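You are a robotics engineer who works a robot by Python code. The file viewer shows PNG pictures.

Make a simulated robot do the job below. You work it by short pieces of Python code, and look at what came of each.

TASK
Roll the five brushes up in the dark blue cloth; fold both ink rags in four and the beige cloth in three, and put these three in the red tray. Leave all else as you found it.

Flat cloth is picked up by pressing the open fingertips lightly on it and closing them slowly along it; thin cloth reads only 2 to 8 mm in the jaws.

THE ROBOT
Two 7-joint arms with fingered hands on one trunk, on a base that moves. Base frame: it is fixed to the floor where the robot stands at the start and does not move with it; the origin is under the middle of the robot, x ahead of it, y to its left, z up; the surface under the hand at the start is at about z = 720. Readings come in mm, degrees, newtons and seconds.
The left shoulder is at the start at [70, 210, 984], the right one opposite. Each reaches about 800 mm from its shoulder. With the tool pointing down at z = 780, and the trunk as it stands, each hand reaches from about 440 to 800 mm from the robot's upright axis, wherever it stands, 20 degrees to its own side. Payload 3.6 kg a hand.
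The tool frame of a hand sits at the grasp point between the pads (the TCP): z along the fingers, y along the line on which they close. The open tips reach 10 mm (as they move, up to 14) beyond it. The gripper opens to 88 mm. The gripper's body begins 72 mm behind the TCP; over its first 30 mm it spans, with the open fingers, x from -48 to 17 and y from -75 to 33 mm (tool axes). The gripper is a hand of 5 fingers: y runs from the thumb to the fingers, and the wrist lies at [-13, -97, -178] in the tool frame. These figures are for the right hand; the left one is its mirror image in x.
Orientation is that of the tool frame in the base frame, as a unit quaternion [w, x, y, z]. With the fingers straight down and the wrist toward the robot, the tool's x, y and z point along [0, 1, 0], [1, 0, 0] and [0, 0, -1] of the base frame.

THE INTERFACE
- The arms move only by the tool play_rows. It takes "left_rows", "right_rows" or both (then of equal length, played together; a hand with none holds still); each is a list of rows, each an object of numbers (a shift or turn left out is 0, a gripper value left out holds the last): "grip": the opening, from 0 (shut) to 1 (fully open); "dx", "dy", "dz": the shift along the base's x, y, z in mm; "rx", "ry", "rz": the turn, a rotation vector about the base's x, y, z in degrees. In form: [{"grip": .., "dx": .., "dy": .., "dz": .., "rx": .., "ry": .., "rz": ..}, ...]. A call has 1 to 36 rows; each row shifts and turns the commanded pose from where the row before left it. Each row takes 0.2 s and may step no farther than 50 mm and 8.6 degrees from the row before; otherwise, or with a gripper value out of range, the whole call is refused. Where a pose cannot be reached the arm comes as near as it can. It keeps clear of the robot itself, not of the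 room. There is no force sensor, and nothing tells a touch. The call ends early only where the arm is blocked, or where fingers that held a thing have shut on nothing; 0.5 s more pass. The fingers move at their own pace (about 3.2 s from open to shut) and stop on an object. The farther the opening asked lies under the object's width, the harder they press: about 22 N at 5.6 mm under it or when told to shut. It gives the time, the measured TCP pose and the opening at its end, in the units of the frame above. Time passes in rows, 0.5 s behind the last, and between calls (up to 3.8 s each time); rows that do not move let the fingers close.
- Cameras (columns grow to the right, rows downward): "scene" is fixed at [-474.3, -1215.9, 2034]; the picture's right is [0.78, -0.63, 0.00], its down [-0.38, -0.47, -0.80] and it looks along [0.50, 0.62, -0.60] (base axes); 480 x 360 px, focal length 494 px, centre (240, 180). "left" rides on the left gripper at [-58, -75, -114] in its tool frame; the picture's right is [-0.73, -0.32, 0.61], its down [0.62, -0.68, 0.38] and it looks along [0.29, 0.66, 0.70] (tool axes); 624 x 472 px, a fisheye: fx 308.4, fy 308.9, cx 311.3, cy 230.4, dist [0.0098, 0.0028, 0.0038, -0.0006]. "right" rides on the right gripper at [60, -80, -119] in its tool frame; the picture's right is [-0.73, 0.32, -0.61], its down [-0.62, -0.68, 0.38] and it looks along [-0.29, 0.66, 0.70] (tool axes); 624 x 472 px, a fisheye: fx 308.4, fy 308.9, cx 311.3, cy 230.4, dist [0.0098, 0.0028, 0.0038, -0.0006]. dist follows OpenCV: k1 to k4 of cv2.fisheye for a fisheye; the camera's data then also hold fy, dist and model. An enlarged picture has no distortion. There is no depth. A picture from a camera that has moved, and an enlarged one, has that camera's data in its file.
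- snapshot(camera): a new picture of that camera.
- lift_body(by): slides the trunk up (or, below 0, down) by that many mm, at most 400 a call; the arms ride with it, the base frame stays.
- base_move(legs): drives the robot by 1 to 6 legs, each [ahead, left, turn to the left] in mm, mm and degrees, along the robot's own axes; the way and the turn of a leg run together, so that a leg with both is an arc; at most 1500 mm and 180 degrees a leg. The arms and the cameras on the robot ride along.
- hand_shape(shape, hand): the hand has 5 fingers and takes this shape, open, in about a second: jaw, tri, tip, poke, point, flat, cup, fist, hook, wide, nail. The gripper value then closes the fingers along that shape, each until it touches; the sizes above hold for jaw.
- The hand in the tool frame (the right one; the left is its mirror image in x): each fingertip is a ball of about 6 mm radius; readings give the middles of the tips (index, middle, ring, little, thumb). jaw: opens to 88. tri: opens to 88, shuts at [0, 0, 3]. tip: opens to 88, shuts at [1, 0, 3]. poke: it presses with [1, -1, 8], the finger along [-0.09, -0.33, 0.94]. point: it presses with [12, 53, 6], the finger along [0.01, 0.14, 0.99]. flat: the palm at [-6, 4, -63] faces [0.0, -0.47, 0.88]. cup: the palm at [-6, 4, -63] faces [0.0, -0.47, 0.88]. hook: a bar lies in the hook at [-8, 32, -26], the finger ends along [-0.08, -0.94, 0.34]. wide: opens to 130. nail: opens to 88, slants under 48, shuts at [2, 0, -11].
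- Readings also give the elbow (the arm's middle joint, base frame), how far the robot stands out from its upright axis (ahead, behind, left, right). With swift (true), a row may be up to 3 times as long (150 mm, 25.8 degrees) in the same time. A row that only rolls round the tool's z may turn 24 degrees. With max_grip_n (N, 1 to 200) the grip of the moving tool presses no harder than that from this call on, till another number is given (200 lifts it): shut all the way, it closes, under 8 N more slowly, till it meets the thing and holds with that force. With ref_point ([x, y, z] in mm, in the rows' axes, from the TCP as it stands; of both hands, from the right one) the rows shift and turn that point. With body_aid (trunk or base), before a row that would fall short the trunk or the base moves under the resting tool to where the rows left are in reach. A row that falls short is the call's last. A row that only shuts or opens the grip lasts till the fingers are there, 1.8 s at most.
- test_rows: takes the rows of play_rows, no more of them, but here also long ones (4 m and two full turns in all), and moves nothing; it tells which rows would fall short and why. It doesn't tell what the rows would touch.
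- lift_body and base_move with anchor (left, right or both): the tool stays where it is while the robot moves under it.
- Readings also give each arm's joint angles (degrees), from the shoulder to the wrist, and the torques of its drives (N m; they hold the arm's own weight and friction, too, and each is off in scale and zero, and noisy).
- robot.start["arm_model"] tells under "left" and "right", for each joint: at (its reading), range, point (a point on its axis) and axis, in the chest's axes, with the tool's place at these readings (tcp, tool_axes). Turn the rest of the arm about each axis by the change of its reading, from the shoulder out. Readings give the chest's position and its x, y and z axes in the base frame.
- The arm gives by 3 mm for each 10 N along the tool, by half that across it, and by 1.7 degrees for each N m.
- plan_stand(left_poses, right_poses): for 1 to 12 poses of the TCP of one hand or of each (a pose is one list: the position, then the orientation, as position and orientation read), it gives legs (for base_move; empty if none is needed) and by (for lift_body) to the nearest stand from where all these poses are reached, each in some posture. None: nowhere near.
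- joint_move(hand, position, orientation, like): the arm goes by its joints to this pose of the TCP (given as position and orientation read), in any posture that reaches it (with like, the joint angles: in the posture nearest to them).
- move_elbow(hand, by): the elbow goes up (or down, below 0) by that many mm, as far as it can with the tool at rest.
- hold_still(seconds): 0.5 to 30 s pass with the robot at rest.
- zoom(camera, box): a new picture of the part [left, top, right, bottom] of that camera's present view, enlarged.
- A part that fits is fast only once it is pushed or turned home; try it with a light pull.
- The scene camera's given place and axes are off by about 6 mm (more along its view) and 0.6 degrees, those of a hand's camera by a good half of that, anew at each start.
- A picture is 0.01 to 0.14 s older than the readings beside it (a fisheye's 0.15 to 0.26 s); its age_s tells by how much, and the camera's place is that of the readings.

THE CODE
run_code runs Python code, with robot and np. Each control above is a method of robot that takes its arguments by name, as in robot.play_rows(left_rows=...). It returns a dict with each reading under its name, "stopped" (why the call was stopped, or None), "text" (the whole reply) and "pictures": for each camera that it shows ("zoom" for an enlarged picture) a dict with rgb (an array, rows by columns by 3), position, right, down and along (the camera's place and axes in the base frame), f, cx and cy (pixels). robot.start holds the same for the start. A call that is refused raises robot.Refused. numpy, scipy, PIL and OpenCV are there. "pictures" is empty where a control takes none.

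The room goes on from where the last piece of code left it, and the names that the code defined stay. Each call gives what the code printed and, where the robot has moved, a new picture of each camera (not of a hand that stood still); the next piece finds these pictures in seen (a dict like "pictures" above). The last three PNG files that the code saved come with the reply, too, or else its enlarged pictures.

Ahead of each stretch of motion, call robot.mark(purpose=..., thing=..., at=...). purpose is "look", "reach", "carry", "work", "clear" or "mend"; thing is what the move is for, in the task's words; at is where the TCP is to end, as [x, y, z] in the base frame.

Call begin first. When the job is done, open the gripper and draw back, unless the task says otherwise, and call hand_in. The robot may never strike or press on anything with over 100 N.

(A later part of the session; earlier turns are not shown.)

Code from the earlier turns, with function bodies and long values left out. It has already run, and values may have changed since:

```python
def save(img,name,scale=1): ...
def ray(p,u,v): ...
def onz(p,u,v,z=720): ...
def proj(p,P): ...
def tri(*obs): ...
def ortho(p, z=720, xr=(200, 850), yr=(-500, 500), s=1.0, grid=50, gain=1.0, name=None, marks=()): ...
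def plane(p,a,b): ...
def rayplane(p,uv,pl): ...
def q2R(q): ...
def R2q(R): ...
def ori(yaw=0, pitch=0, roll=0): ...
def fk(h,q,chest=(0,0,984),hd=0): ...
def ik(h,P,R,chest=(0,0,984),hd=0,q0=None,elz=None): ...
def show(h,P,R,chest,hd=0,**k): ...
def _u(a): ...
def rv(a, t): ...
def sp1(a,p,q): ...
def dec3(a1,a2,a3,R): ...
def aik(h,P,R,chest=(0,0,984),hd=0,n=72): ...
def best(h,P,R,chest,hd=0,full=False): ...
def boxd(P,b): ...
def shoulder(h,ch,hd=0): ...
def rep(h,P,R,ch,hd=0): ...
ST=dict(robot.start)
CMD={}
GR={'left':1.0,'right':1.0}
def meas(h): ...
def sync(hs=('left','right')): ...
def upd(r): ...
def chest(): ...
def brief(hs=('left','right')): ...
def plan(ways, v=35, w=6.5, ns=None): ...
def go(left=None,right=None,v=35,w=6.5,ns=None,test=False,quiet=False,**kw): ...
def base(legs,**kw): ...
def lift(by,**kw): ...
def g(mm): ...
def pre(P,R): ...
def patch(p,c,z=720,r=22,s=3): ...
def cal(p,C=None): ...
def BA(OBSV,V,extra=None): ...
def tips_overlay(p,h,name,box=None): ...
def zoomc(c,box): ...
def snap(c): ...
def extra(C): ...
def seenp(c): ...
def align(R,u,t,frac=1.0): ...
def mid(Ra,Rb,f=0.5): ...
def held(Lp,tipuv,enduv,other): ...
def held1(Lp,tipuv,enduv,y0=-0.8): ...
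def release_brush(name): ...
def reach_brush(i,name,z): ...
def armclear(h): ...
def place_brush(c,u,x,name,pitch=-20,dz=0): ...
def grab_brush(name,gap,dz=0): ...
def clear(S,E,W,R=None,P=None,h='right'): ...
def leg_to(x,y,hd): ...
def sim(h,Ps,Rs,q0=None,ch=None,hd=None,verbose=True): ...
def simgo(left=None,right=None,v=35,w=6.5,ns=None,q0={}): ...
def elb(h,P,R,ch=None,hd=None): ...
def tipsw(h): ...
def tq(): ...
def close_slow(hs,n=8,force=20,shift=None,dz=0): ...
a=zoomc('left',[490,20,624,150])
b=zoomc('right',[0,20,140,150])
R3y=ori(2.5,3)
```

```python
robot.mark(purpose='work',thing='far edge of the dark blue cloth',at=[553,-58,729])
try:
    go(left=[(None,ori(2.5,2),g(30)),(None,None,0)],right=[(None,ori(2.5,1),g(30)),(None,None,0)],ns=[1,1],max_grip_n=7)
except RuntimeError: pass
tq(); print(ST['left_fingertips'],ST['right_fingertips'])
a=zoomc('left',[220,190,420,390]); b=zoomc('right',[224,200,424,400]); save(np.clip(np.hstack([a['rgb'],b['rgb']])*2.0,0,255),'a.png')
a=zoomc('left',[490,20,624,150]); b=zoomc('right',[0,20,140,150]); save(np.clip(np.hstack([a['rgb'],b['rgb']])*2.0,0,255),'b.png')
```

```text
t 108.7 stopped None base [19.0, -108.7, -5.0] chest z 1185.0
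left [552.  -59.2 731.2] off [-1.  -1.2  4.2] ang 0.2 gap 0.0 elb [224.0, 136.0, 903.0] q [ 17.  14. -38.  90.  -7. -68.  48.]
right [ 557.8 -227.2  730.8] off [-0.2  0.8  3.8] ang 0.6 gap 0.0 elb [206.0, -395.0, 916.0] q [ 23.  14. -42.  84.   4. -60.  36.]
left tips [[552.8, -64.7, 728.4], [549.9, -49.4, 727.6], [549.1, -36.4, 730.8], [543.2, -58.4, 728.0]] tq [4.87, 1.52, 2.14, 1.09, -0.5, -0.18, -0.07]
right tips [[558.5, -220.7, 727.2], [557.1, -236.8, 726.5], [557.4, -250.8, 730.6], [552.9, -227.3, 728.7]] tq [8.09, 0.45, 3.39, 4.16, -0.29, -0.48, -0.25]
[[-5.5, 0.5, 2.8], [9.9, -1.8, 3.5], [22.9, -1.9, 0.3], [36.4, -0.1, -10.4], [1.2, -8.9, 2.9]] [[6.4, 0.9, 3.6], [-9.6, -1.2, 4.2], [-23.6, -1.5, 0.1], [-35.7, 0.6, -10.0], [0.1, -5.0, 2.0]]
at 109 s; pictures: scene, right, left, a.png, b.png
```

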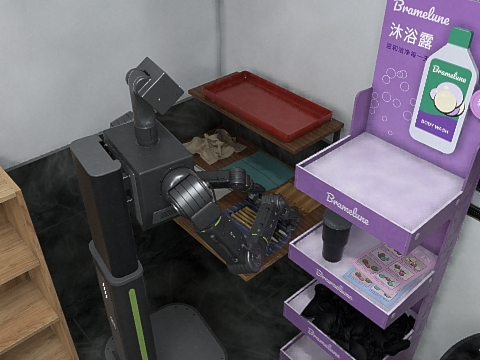

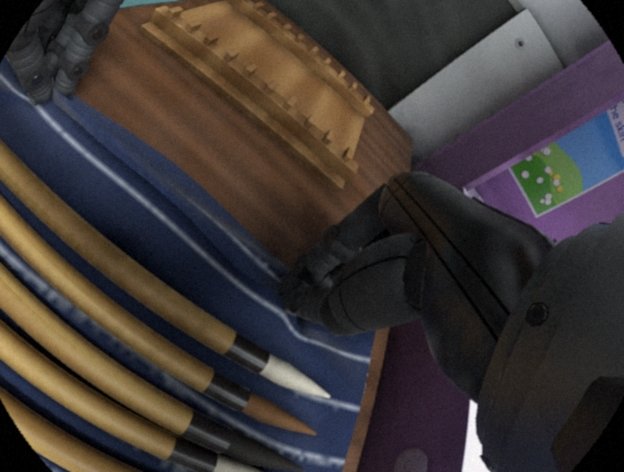

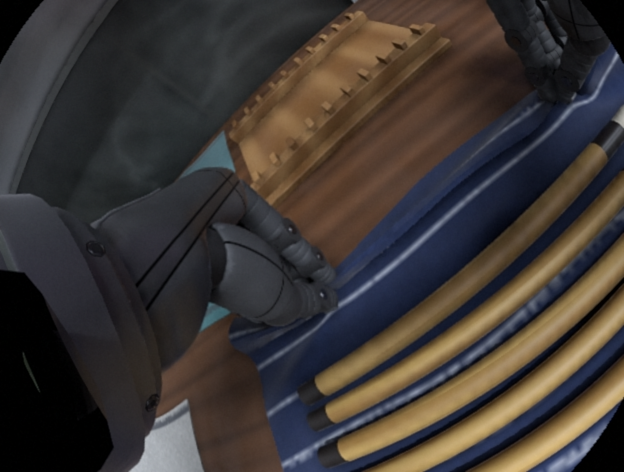

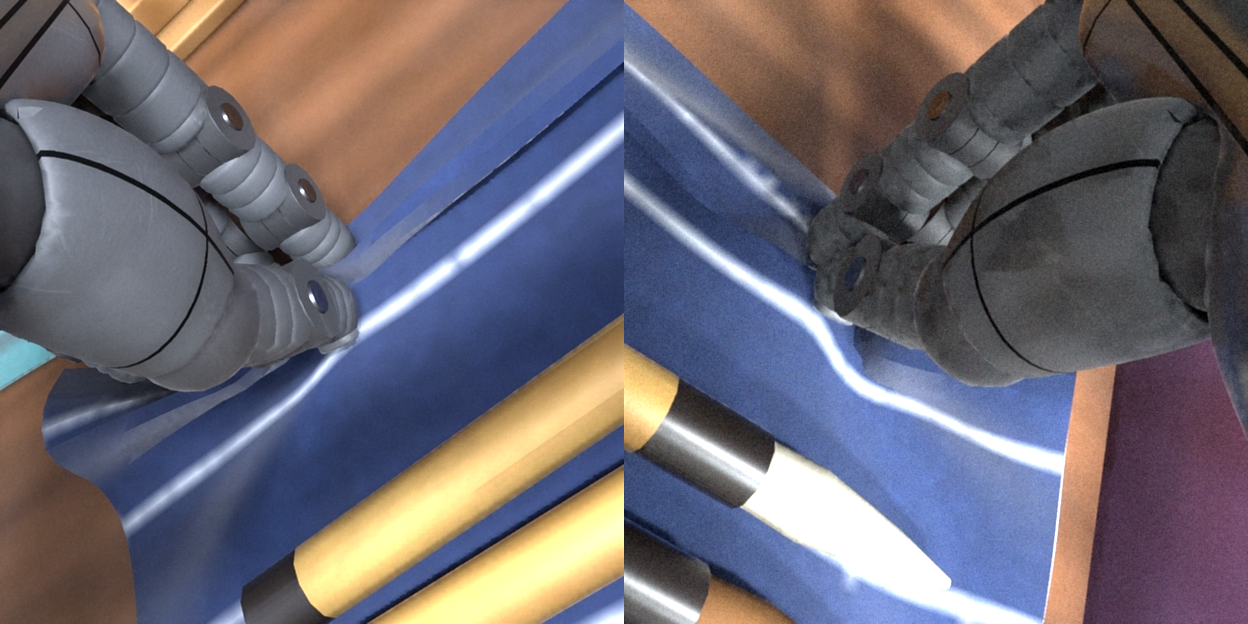

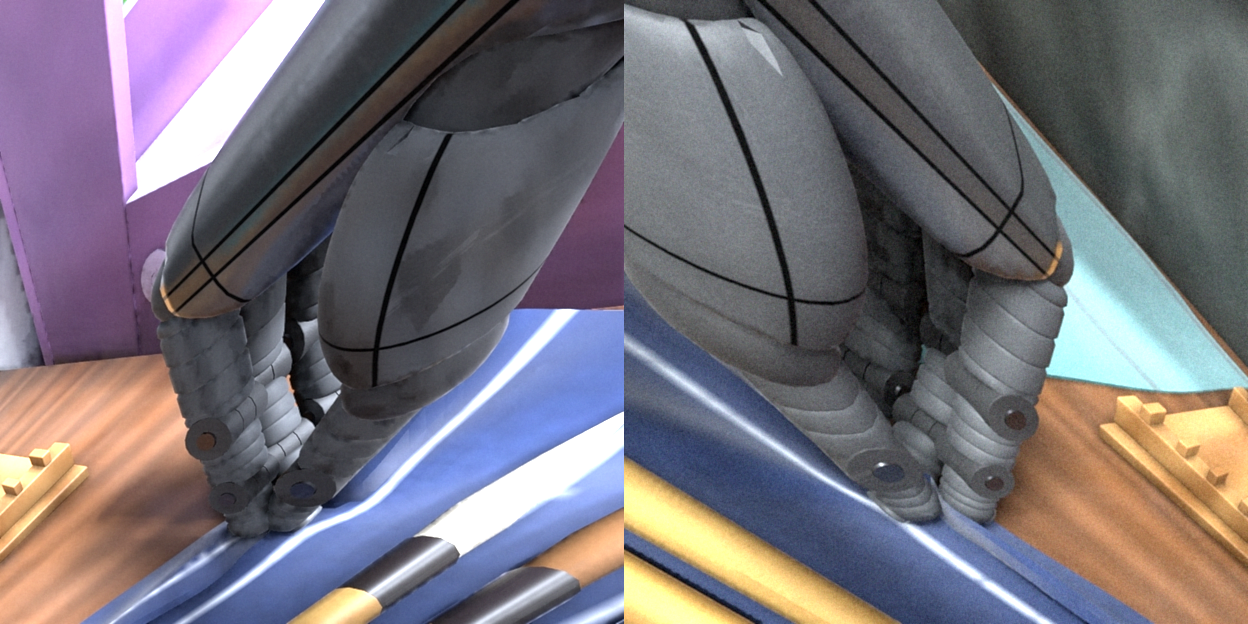

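```python
robot.mark(purpose='work',thing='far edge of the dark blue cloth',at=[545,-58,748])
try:
    go(left=[([552,-58,735],ori(2.5,3)),([545,-58,748],ori(2.5,6))],right=[([557,-228,735],ori(2.5,3)),([550,-228,748],ori(2.5,6))],ns=[2,3],max_grip_n=12)
except RuntimeError: pass
tq(); print(ST['left_fingertips'],ST['right_fingertips'])
a=zoomc('left',[220,190,420,390]); b=zoomc('right',[224,200,424,400]); save(np.clip(np.hstack([a['rgb'],b['rgb']])*2.0,0,255),'a.png')
a=zoomc('left',[470,20,624,170]); b=zoomc('right',[0,20,160,170]); save(np.clip(np.hstack([a['rgb'],b['rgb']])*2.0,0,255),'b.png')
```

```text
t 110.3 stopped None base [18.9, -108.7, -5.0] chest z 1185.0
left [544.3 -58.8 748.1] off [-0.7 -0.8  0.1] ang 0.2 gap 0.0 elb [209.0, 145.0, 899.0] q [ 14.  15. -38.  97. -11. -69.  50.]
right [ 549.2 -228.2  749. ] off [-0.8 -0.2  1. ] ang 0.2 gap 0.0 elb [187.0, -405.0, 911.0] q [ 20.  16. -42.  92.  -0. -60.  38.]
left tips [[546.5, -64.4, 745.2], [543.6, -48.1, 744.9], [541.5, -36.0, 747.6], [537.6, -59.2, 744.6]] tq [7.24, 0.22, 2.58, 5.34, -0.54, 0.39, 0.04]
right tips [[552.6, -226.7, 746.8], [550.1, -239.7, 745.1], [548.8, -251.8, 748.8], [546.9, -230.1, 746.3]] tq [9.57, -0.63, 3.65, 6.37, -0.31, 0.12, -0.16]
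[[-5.7, 1.6, 3.1], [10.7, -0.6, 3.2], [22.9, -1.9, 0.3], [36.4, -0.1, -10.4], [-0.1, -7.1, 2.8]] [[1.4, 3.2, 2.6], [-11.5, 0.0, 4.0], [-23.6, -1.5, 0.1], [-35.7, 0.6, -10.0], [-1.8, -2.7, 2.4]]
at 111 s; pictures: scene, right, left, a.png, b.png
```

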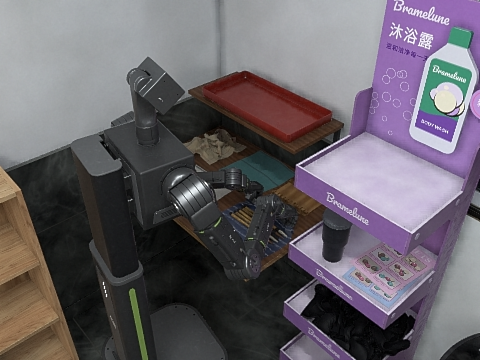

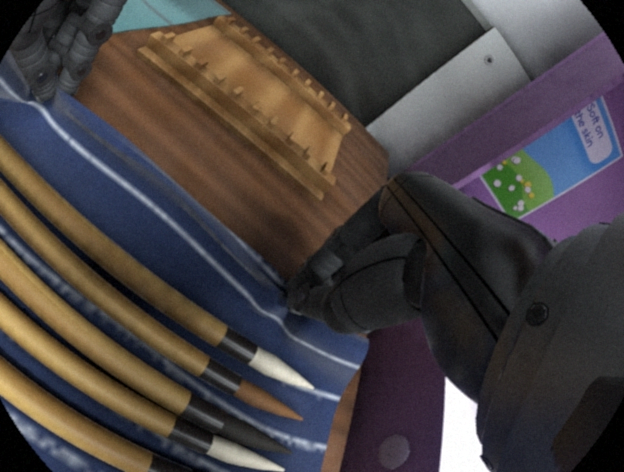

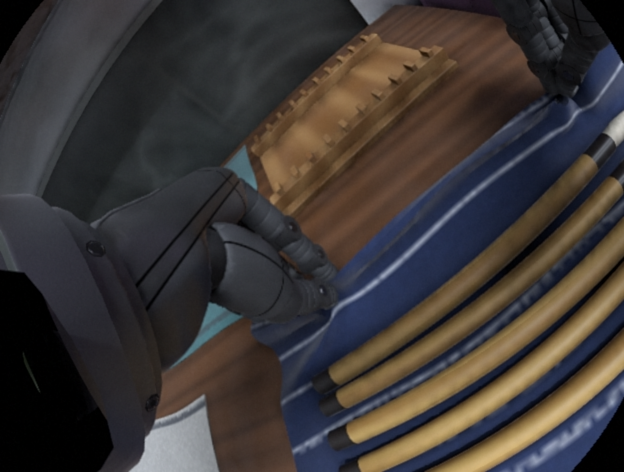

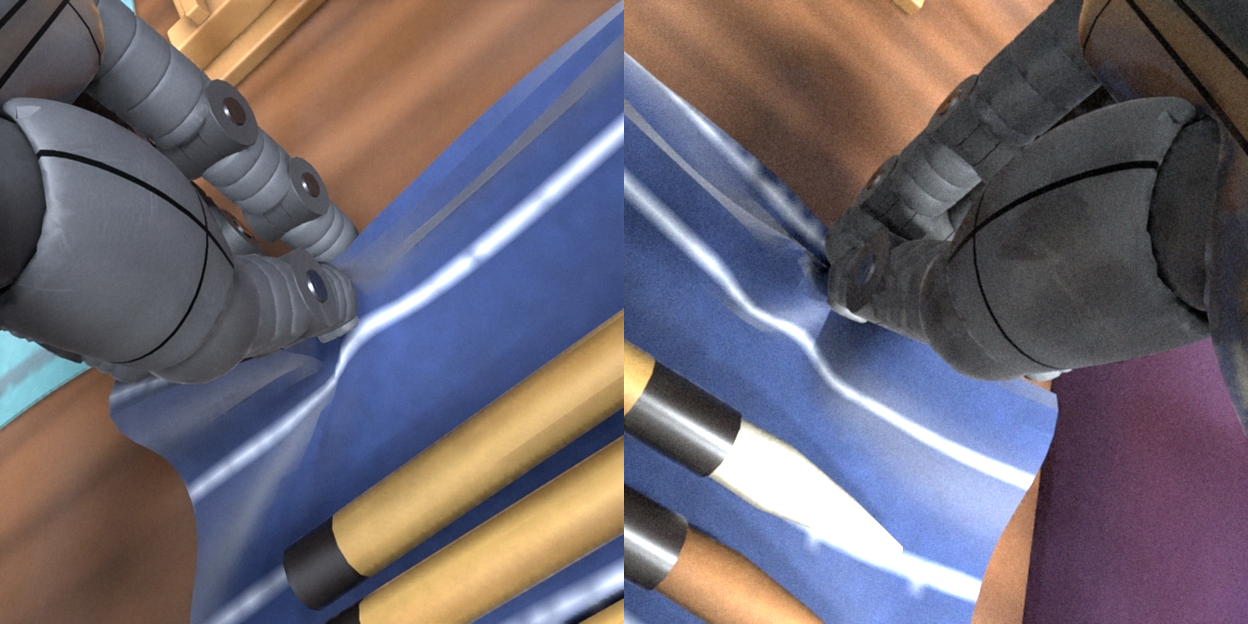

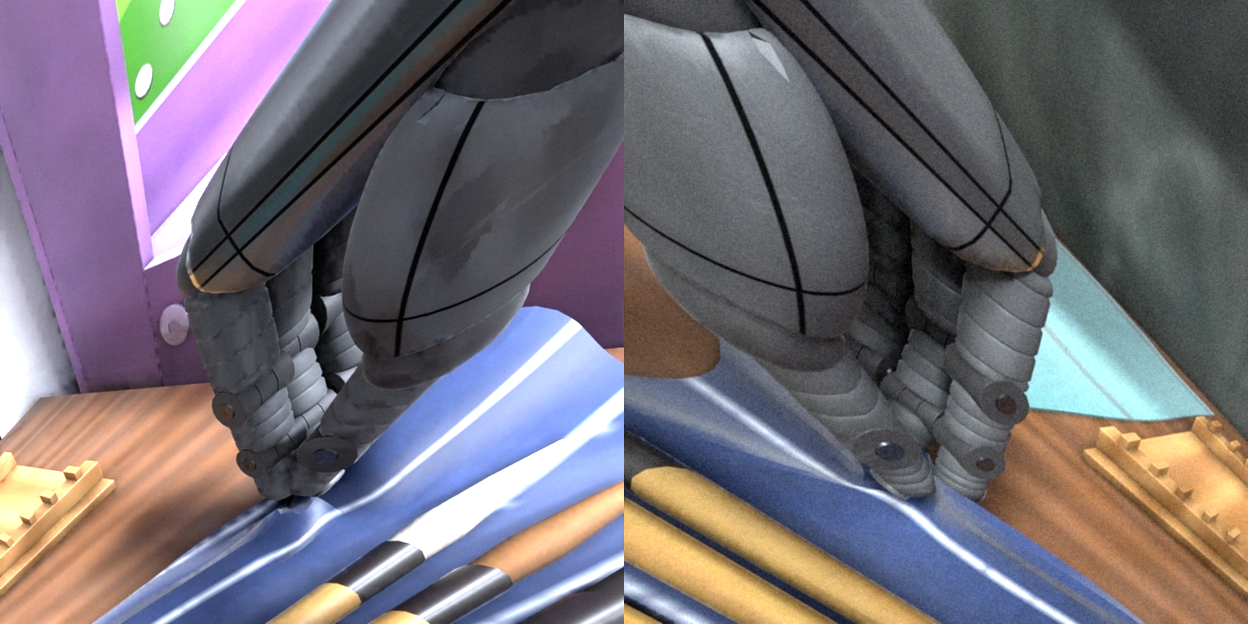

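```python
ortho(cal(snap('left')),z=727,xr=(400,620),yr=(-320,40),s=2.5,gain=1.8,name='a.png');ortho(cal(snap('right')),z=727,xr=(400,620),yr=(-320,40),s=2.5,gain=1.8,name='b.png')
```

```text
at 111 s; pictures: a.png, b.png
```

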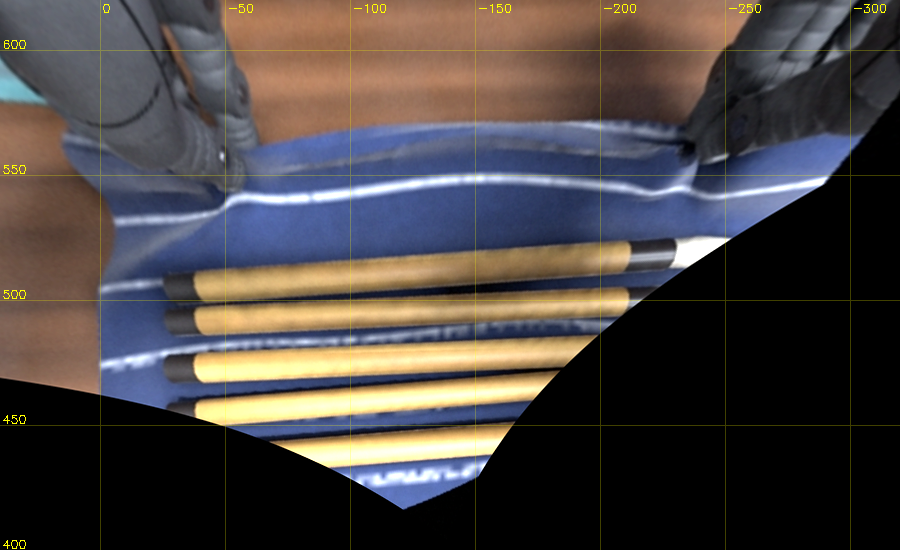

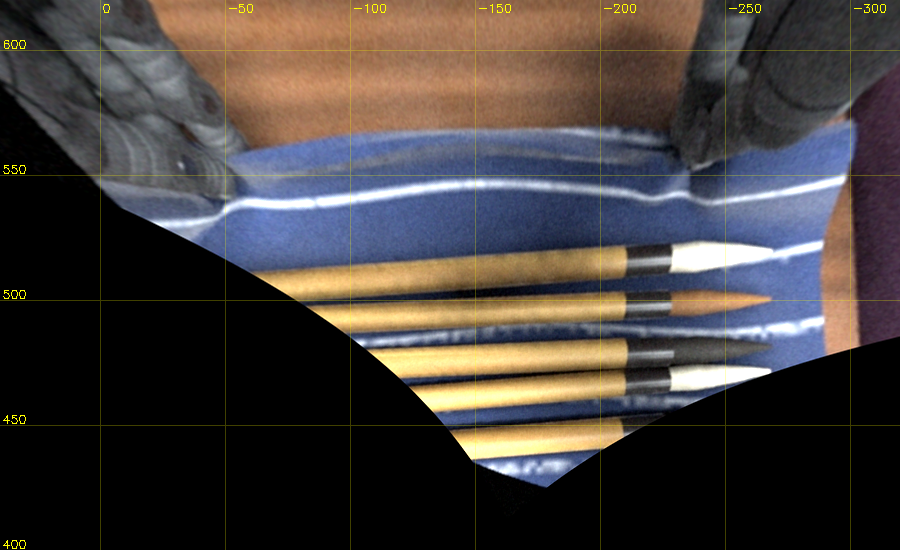

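```python
robot.mark(purpose='work',thing='dark blue cloth over the brushes',at=[436,-58,747])
wl=[([515,-58,754],ori(2.5,12)),([470,-58,753],ori(2.5,20)),([436,-58,747],ori(2.5,25))]
wr=[([521,-228,754],ori(2.5,12)),([477,-228,753],ori(2.5,20)),([443,-228,747],ori(2.5,25))]
simgo(left=wl,right=wr,ns=[4,5,5]); go(left=wl,right=wr,ns=[4,5,5],test=True)
try: go(left=wl,right=wr,ns=[4,5,5])
except RuntimeError: pass
tq()
def both(name='a.png',gain=1.8,box=None):
    a=snap('left');b=snap('right'); save(np.clip(np.hstack([a['rgb'],b['rgb']])*gain,0,255),name,1.2); return cal(a),cal(b)
a=zoomc('left',[270,60,624,440]); b=zoomc('right',[0,60,354,440]); save(np.clip(np.hstack([a['rgb'],b['rgb']])*1.8,0,255),'a.png',1.2)
```

```text
left worst (83, 'table', 14, array([112., 191., 893.])) | min margin 12 max jump 3 | end (83, 'table') [112. 191. 893.] [ -4.  22. -50. 111. -47. -64.  74.]
right worst (83, 'table', 14, array([  73., -450.,  904.])) | min margin 21 max jump 3 | end (83, 'table') [  73. -450.  904.] [ -1.  28. -48. 110. -36. -49.  65.]
n 14 max step 10 ['every row is in reach']
t 114.6 stopped None base [18.9, -108.7, -5.0] chest z 1185.1
left [435.9 -57.9 747.3] off [-0.1  0.1  0.3] ang 0.2 gap 0.0 elb [93.0, 179.0, 890.0] q [ -8.  20. -45. 112. -48. -60.  71.]
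right [ 442.5 -227.8  747.8] off [-0.5  0.2  0.8] ang 0.4 gap 0.0 elb [47.0, -424.0, 894.0] q [ -7.  22. -40. 111. -36. -45.  57.]
left tips [[438.9, -63.5, 745.2], [436.3, -47.2, 744.2], [433.4, -35.1, 746.3], [430.6, -58.2, 741.8]] tq [1.99, -0.39, 1.06, 5.1, -0.73, 0.09, 0.06]
right tips [[446.4, -226.2, 746.8], [444.7, -239.2, 744.2], [442.3, -251.4, 747.1], [441.2, -229.7, 744.5]] tq [4.02, -0.14, 2.47, 6.72, -0.45, 0.05, -0.17]
at 116 s; pictures: scene, right, left, a.png
```

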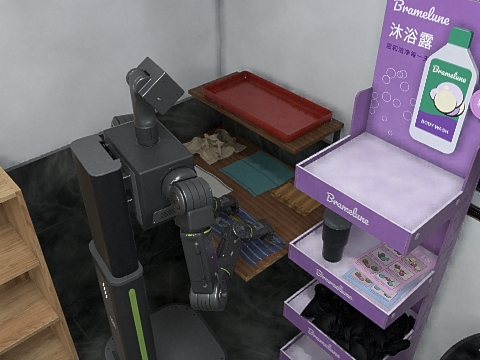

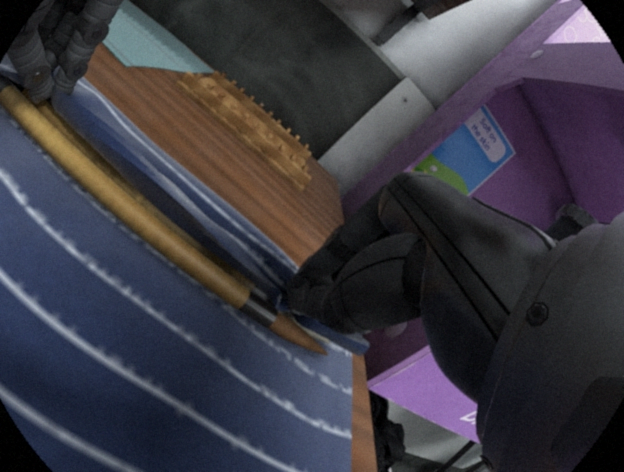

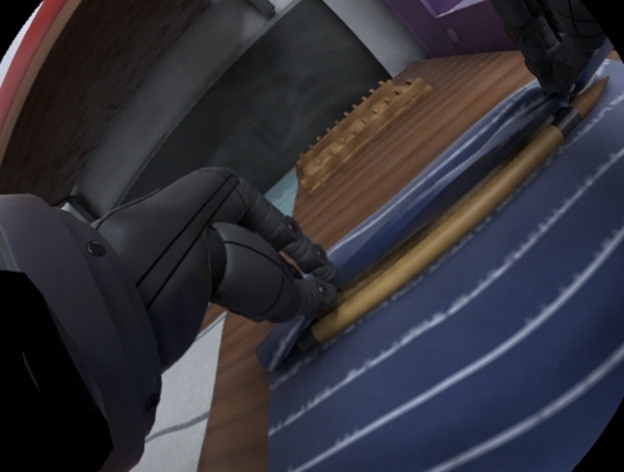

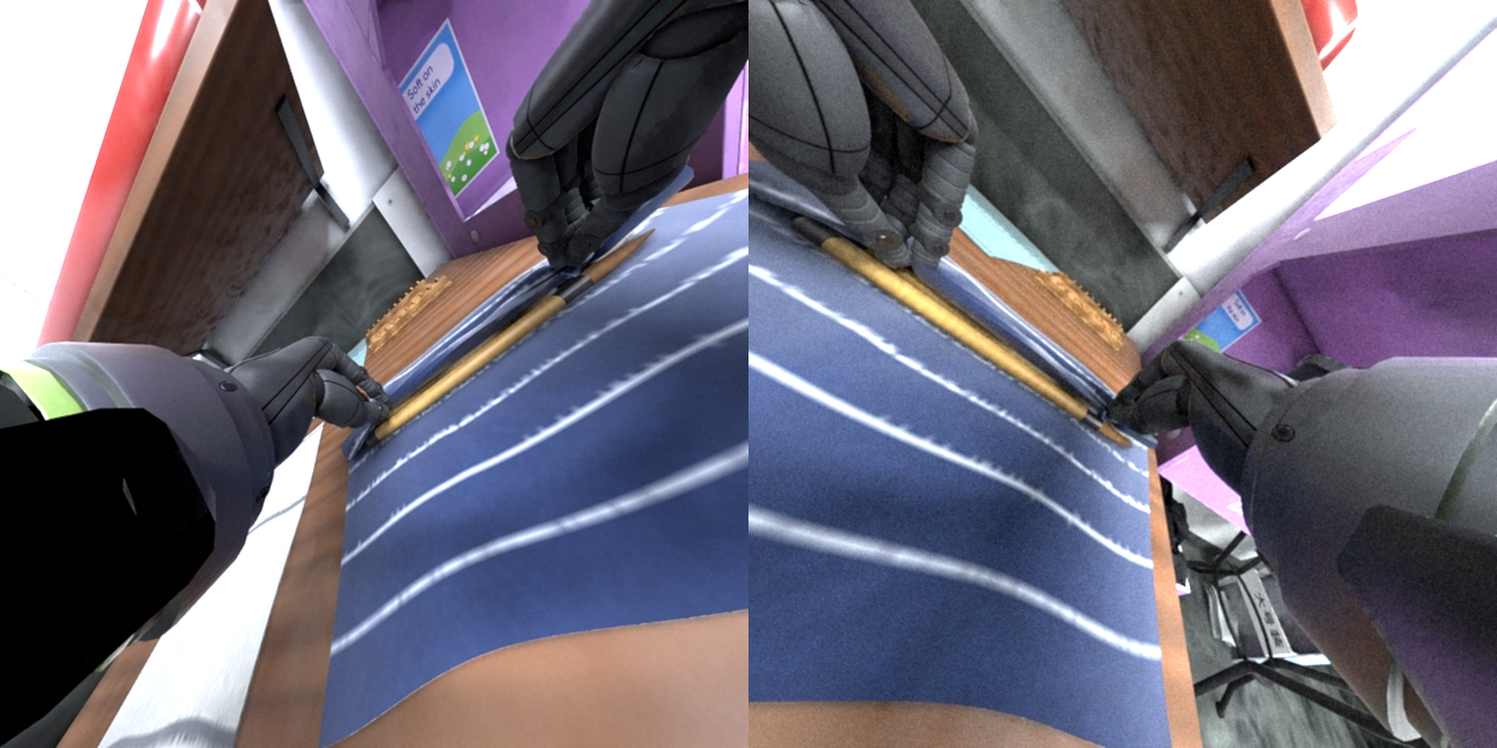

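```python
a=cal(snap('left'));b=cal(snap('right'))
save(np.vstack([ortho(a,z=727,xr=(300,540),yr=(-320,40),s=2.2,gain=1.8,grid=20),ortho(b,z=727,xr=(300,540),yr=(-320,40),s=2.2,gain=1.8,grid=20)]),'a.png')
a=zoomc('left',[330,60,624,330]); b=zoomc('right',[0,60,300,330]); save(np.clip(np.hstack([a['rgb'],b['rgb']])*1.8,0,255),'b.png',1.2)
s=zoomc('scene',[205,185,295,265]); save(np.clip(s['rgb']*1.6,0,255),'c.png',2)
```

```text
at 124 s; pictures: a.png, b.png, c.png
```

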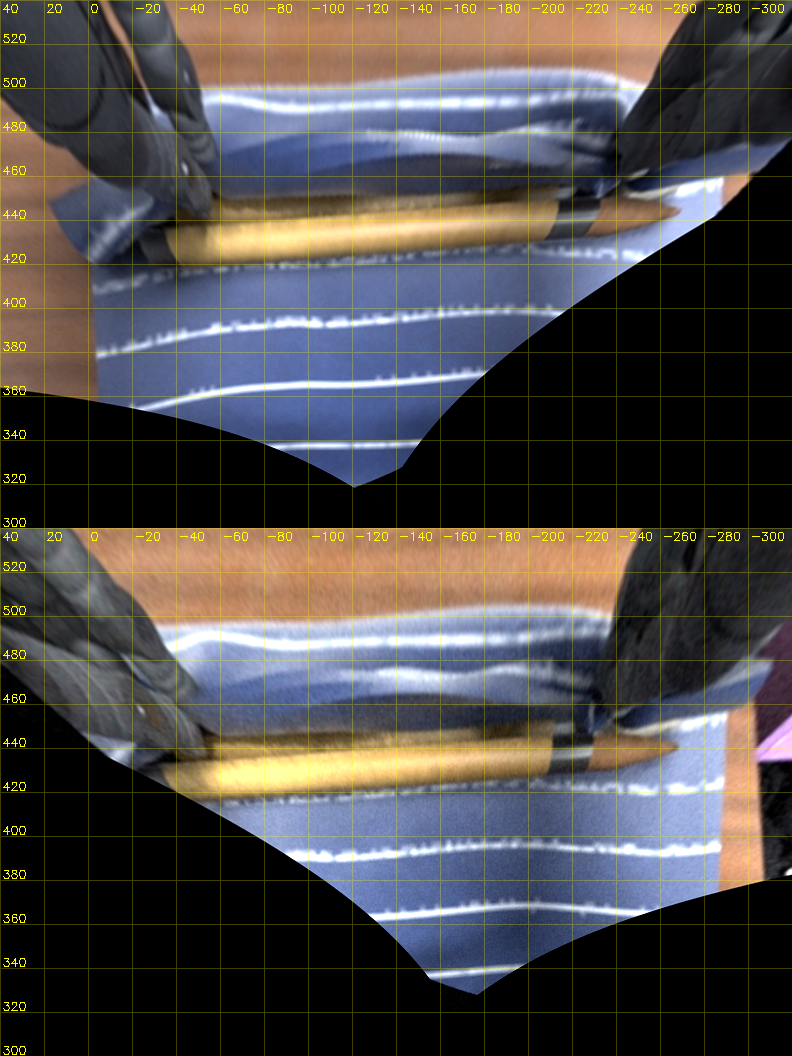

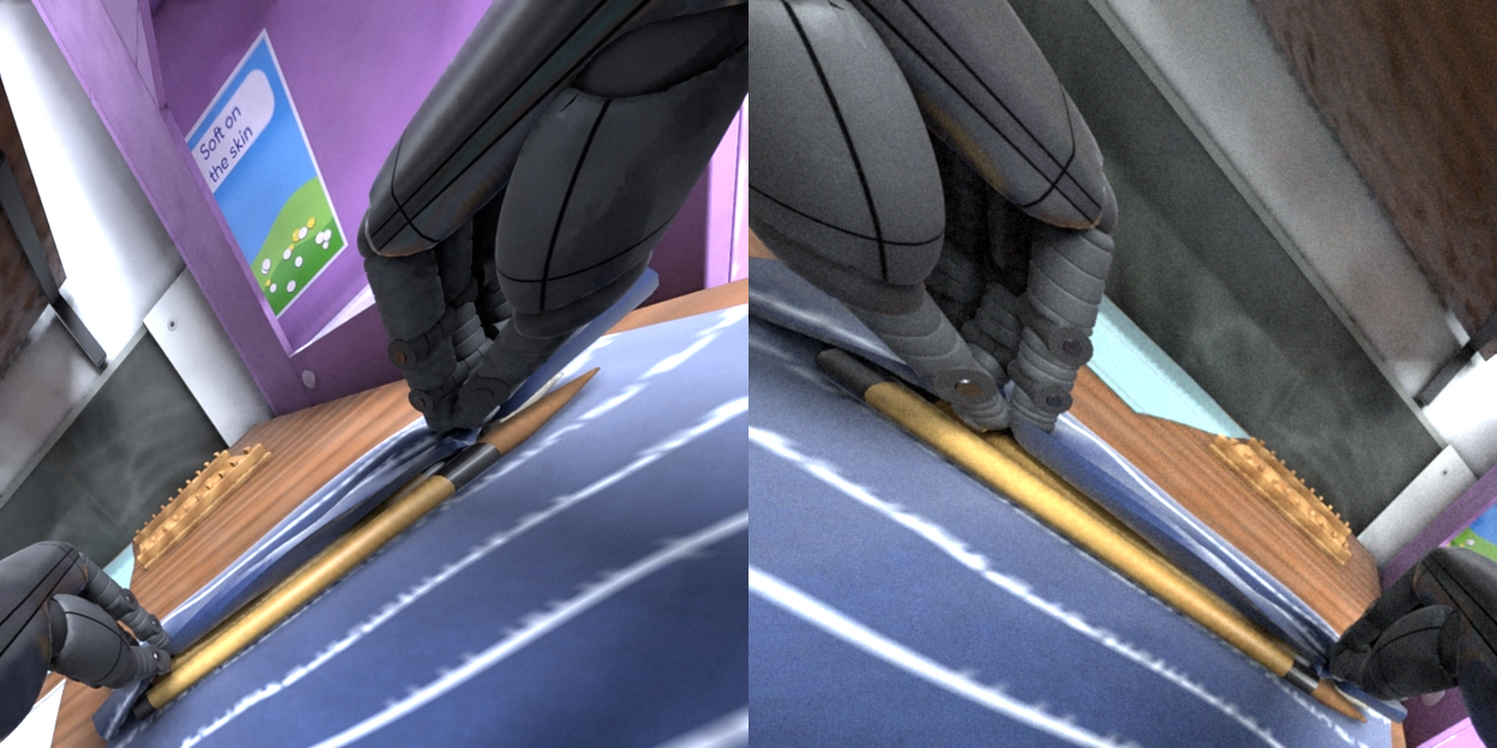

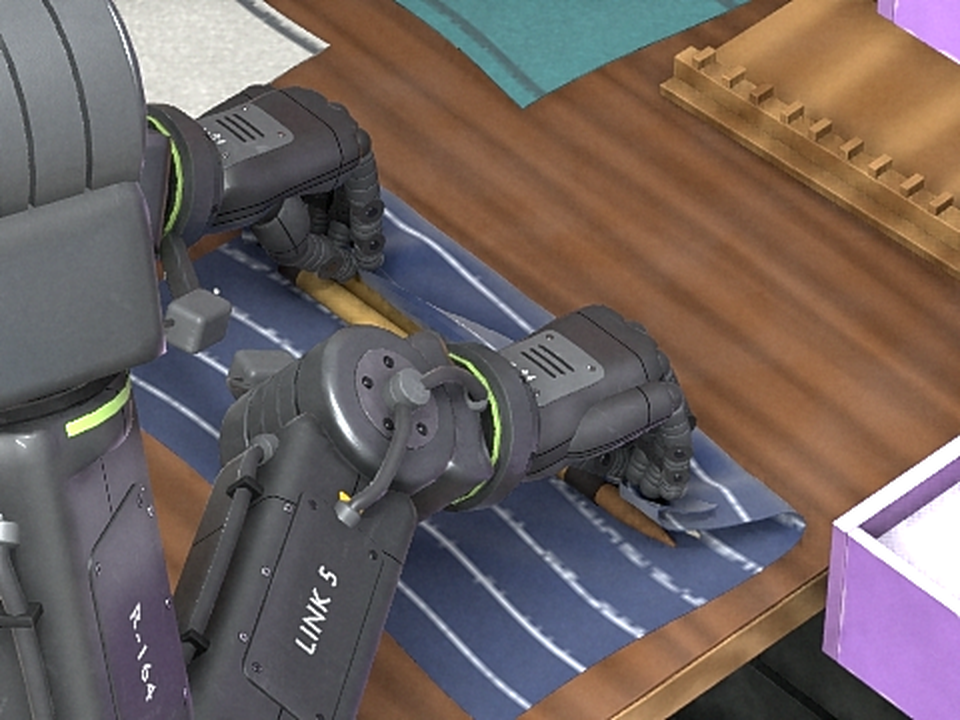

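```python
robot.mark(purpose='work',thing='dark blue cloth over the brushes',at=[412,-58,741])
wl=[([422,-57,747],ori(2.5,27)),([411,-57,741],ori(2.5,28))]
wr=[([429,-229,747],ori(2.5,27)),([418,-229,741],ori(2.5,28))]
try: go(left=wl,right=wr,ns=[2,2])
except RuntimeError: pass
def look_roll(z=727,xr=(290,520),sbox=[195,190,295,270]):
    a=cal(snap('left'));b=cal(snap('right'))
    save(np.vstack([ortho(a,z=z,xr=xr,yr=(-320,40),s=2.2,gain=1.8,grid=20),ortho(b,z=z,xr=xr,yr=(-320,40),s=2.2,gain=1.8,grid=20)]),'a.png')
    a=zoomc('left',[280,60,624,400]); b=zoomc('right',[0,60,344,400]); save(np.clip(np.hstack([a['rgb'],b['rgb']])*1.8,0,255),'b.png',1.2)
    s=zoomc('scene',sbox); save(np.clip(s['rgb']*1.6,0,255),'c.png',2)
tq(); look_roll()
```

```text
t 125.6 stopped None base [18.9, -108.7, -5.0] chest z 1185.2
left [409.4 -57.2 742.8] off [-1.6 -0.2  1.8] ang 0.2 gap 0.0 elb [73.0, 186.0, 894.0] q [-12.  21. -47. 112. -57. -60.  77.]
right [ 416.1 -228.5  743.1] off [-1.9  0.5  2.1] ang 0.5 gap 0.0 elb [17.0, -425.0, 898.0] q [-14.  23. -39. 112. -46. -40.  64.]
left tips [[412.3, -63.4, 741.0], [409.1, -48.8, 739.7], [406.9, -34.4, 741.6], [404.5, -57.5, 737.0]] tq [-0.01, 0.83, 0.5, 3.83, -0.04, -0.02, 0.02]
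right tips [[420.1, -226.9, 742.3], [418.5, -239.9, 739.6], [415.9, -252.1, 742.3], [415.0, -230.4, 739.7]] tq [2.1, 0.98, 2.13, 5.26, -0.18, -0.17, -0.19]
at 126 s; pictures: scene, right, left, a.png, b.png, c.png
```

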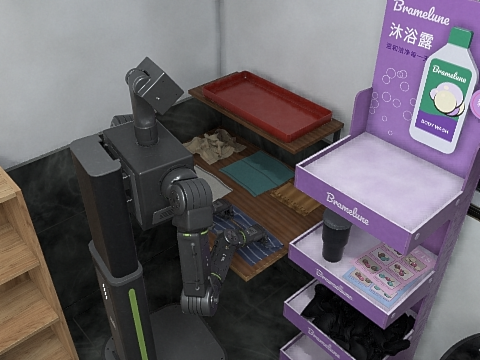

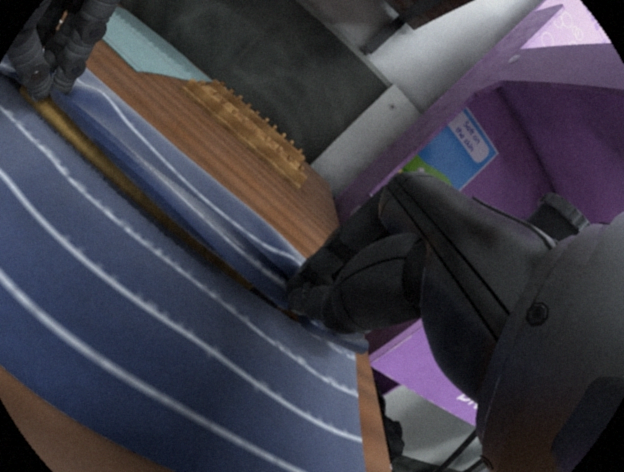

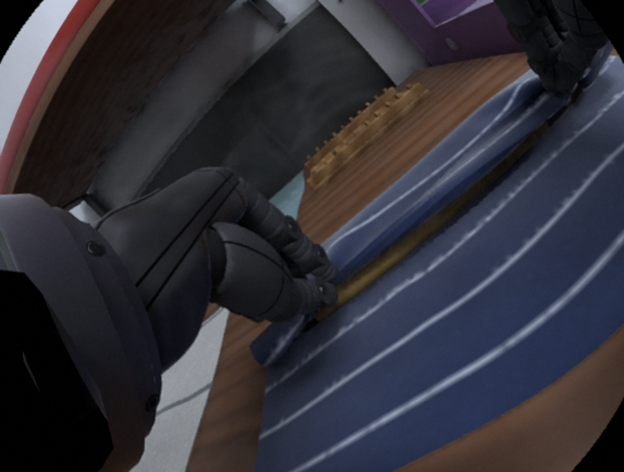

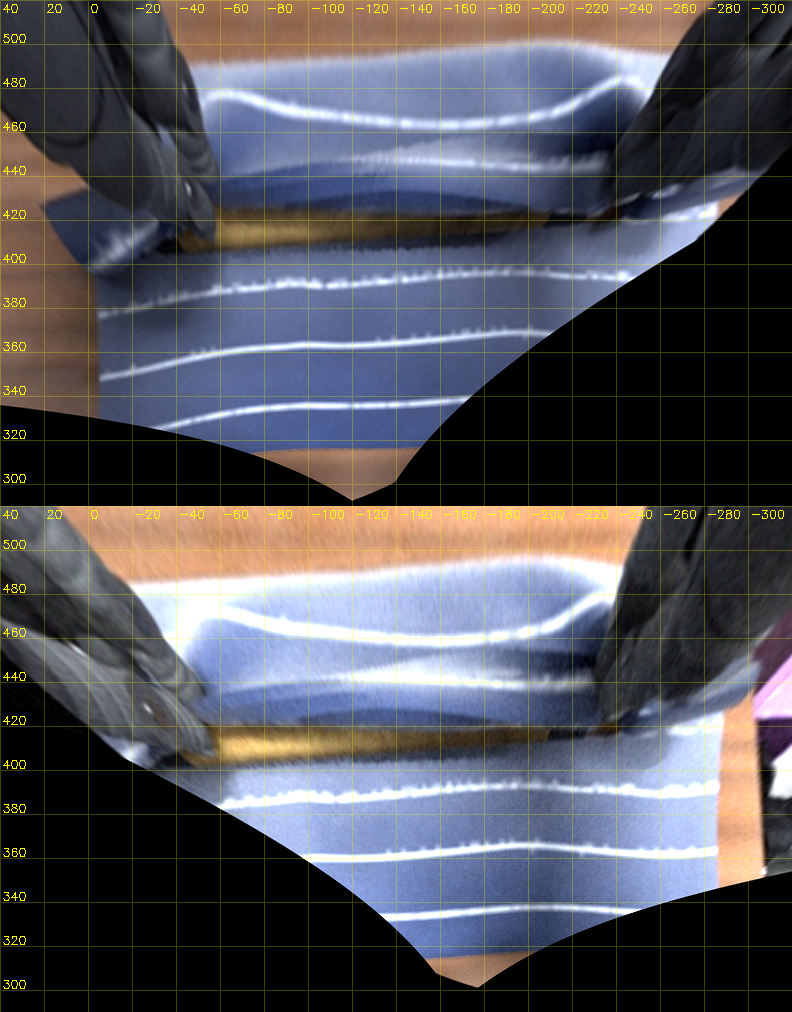

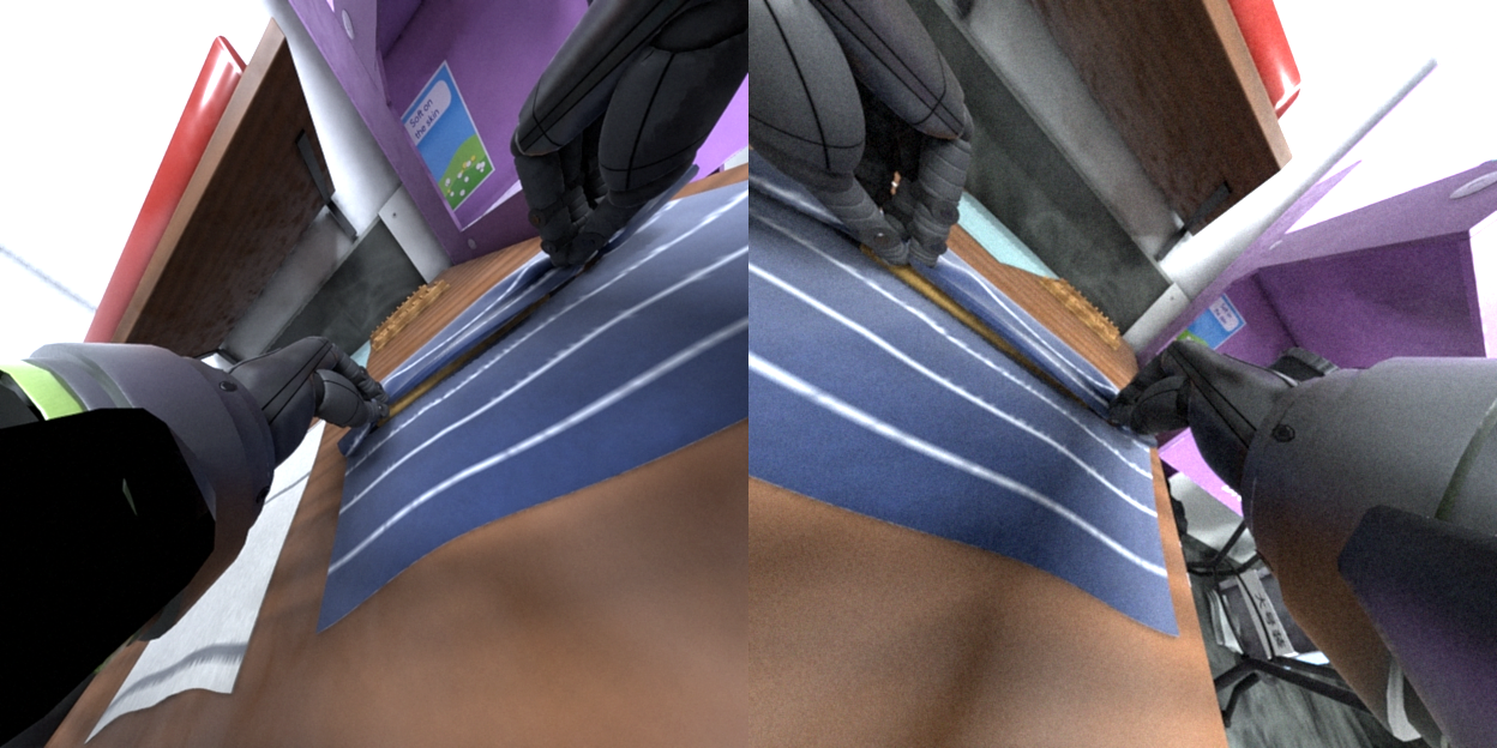

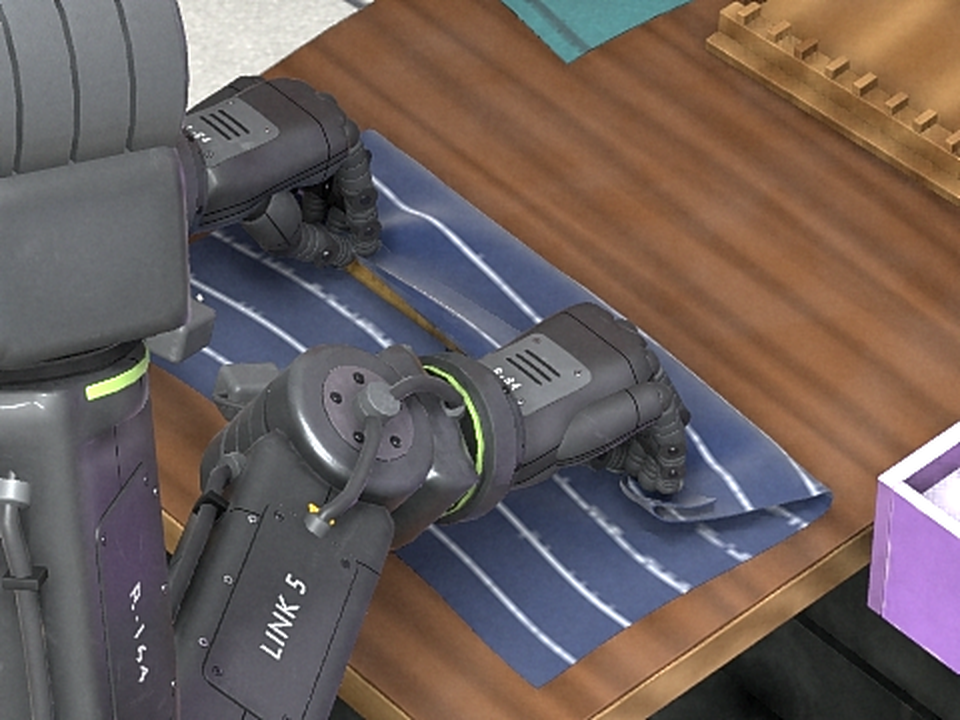

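```python
robot.mark(purpose='work',thing='hem of the dark blue cloth',at=[380,-58,739])
Rs=ori(2.5,25)
wl=[([404,-57,742],Rs,g(20)),([399,-57,741],Rs,g(20)),([380,-57,739],Rs,g(20))]
wr=[([411,-229,742],Rs,g(20)),([406,-229,741],Rs,g(20)),([387,-229,739],Rs,g(20))]
go(left=wl,right=wr,ns=[2,2,4],test=True)
try: go(left=wl,right=wr,ns=[2,2,4])
except RuntimeError: pass
tq(); look_roll()
```

```text
n 8 max step 6 ['every row is in reach']
t 127.8 stopped None base [18.9, -108.7, -5.0] chest z 1185.0
left [378.9 -57.2 739.5] off [-1.1 -0.2  0.5] ang 0.5 gap 21.4 elb [54.0, 191.0, 898.0] q [-16.  22. -48. 115. -58. -62.  76.]
right [ 386.3 -228.9  740.4] off [-0.7  0.1  1.4] ang 0.8 gap 19.8 elb [-2.0, -431.0, 904.0] q [-17.  24. -40. 116. -46. -43.  62.]
left tips [[394.6, -61.6, 743.4], [394.2, -47.7, 744.0], [392.0, -33.5, 745.9], [363.8, -57.7, 731.0]] tq [0.52, -0.31, 0.73, 5.5, -0.76, 0.09, 0.03]
right tips [[402.3, -223.1, 744.8], [402.5, -237.4, 745.4], [403.0, -250.7, 747.4], [372.5, -229.5, 731.0]] tq [2.05, 0.8, 2.31, 6.9, -0.47, 0.14, -0.14]
at 128 s; pictures: scene, right, left, a.png, b.png, c.png
```

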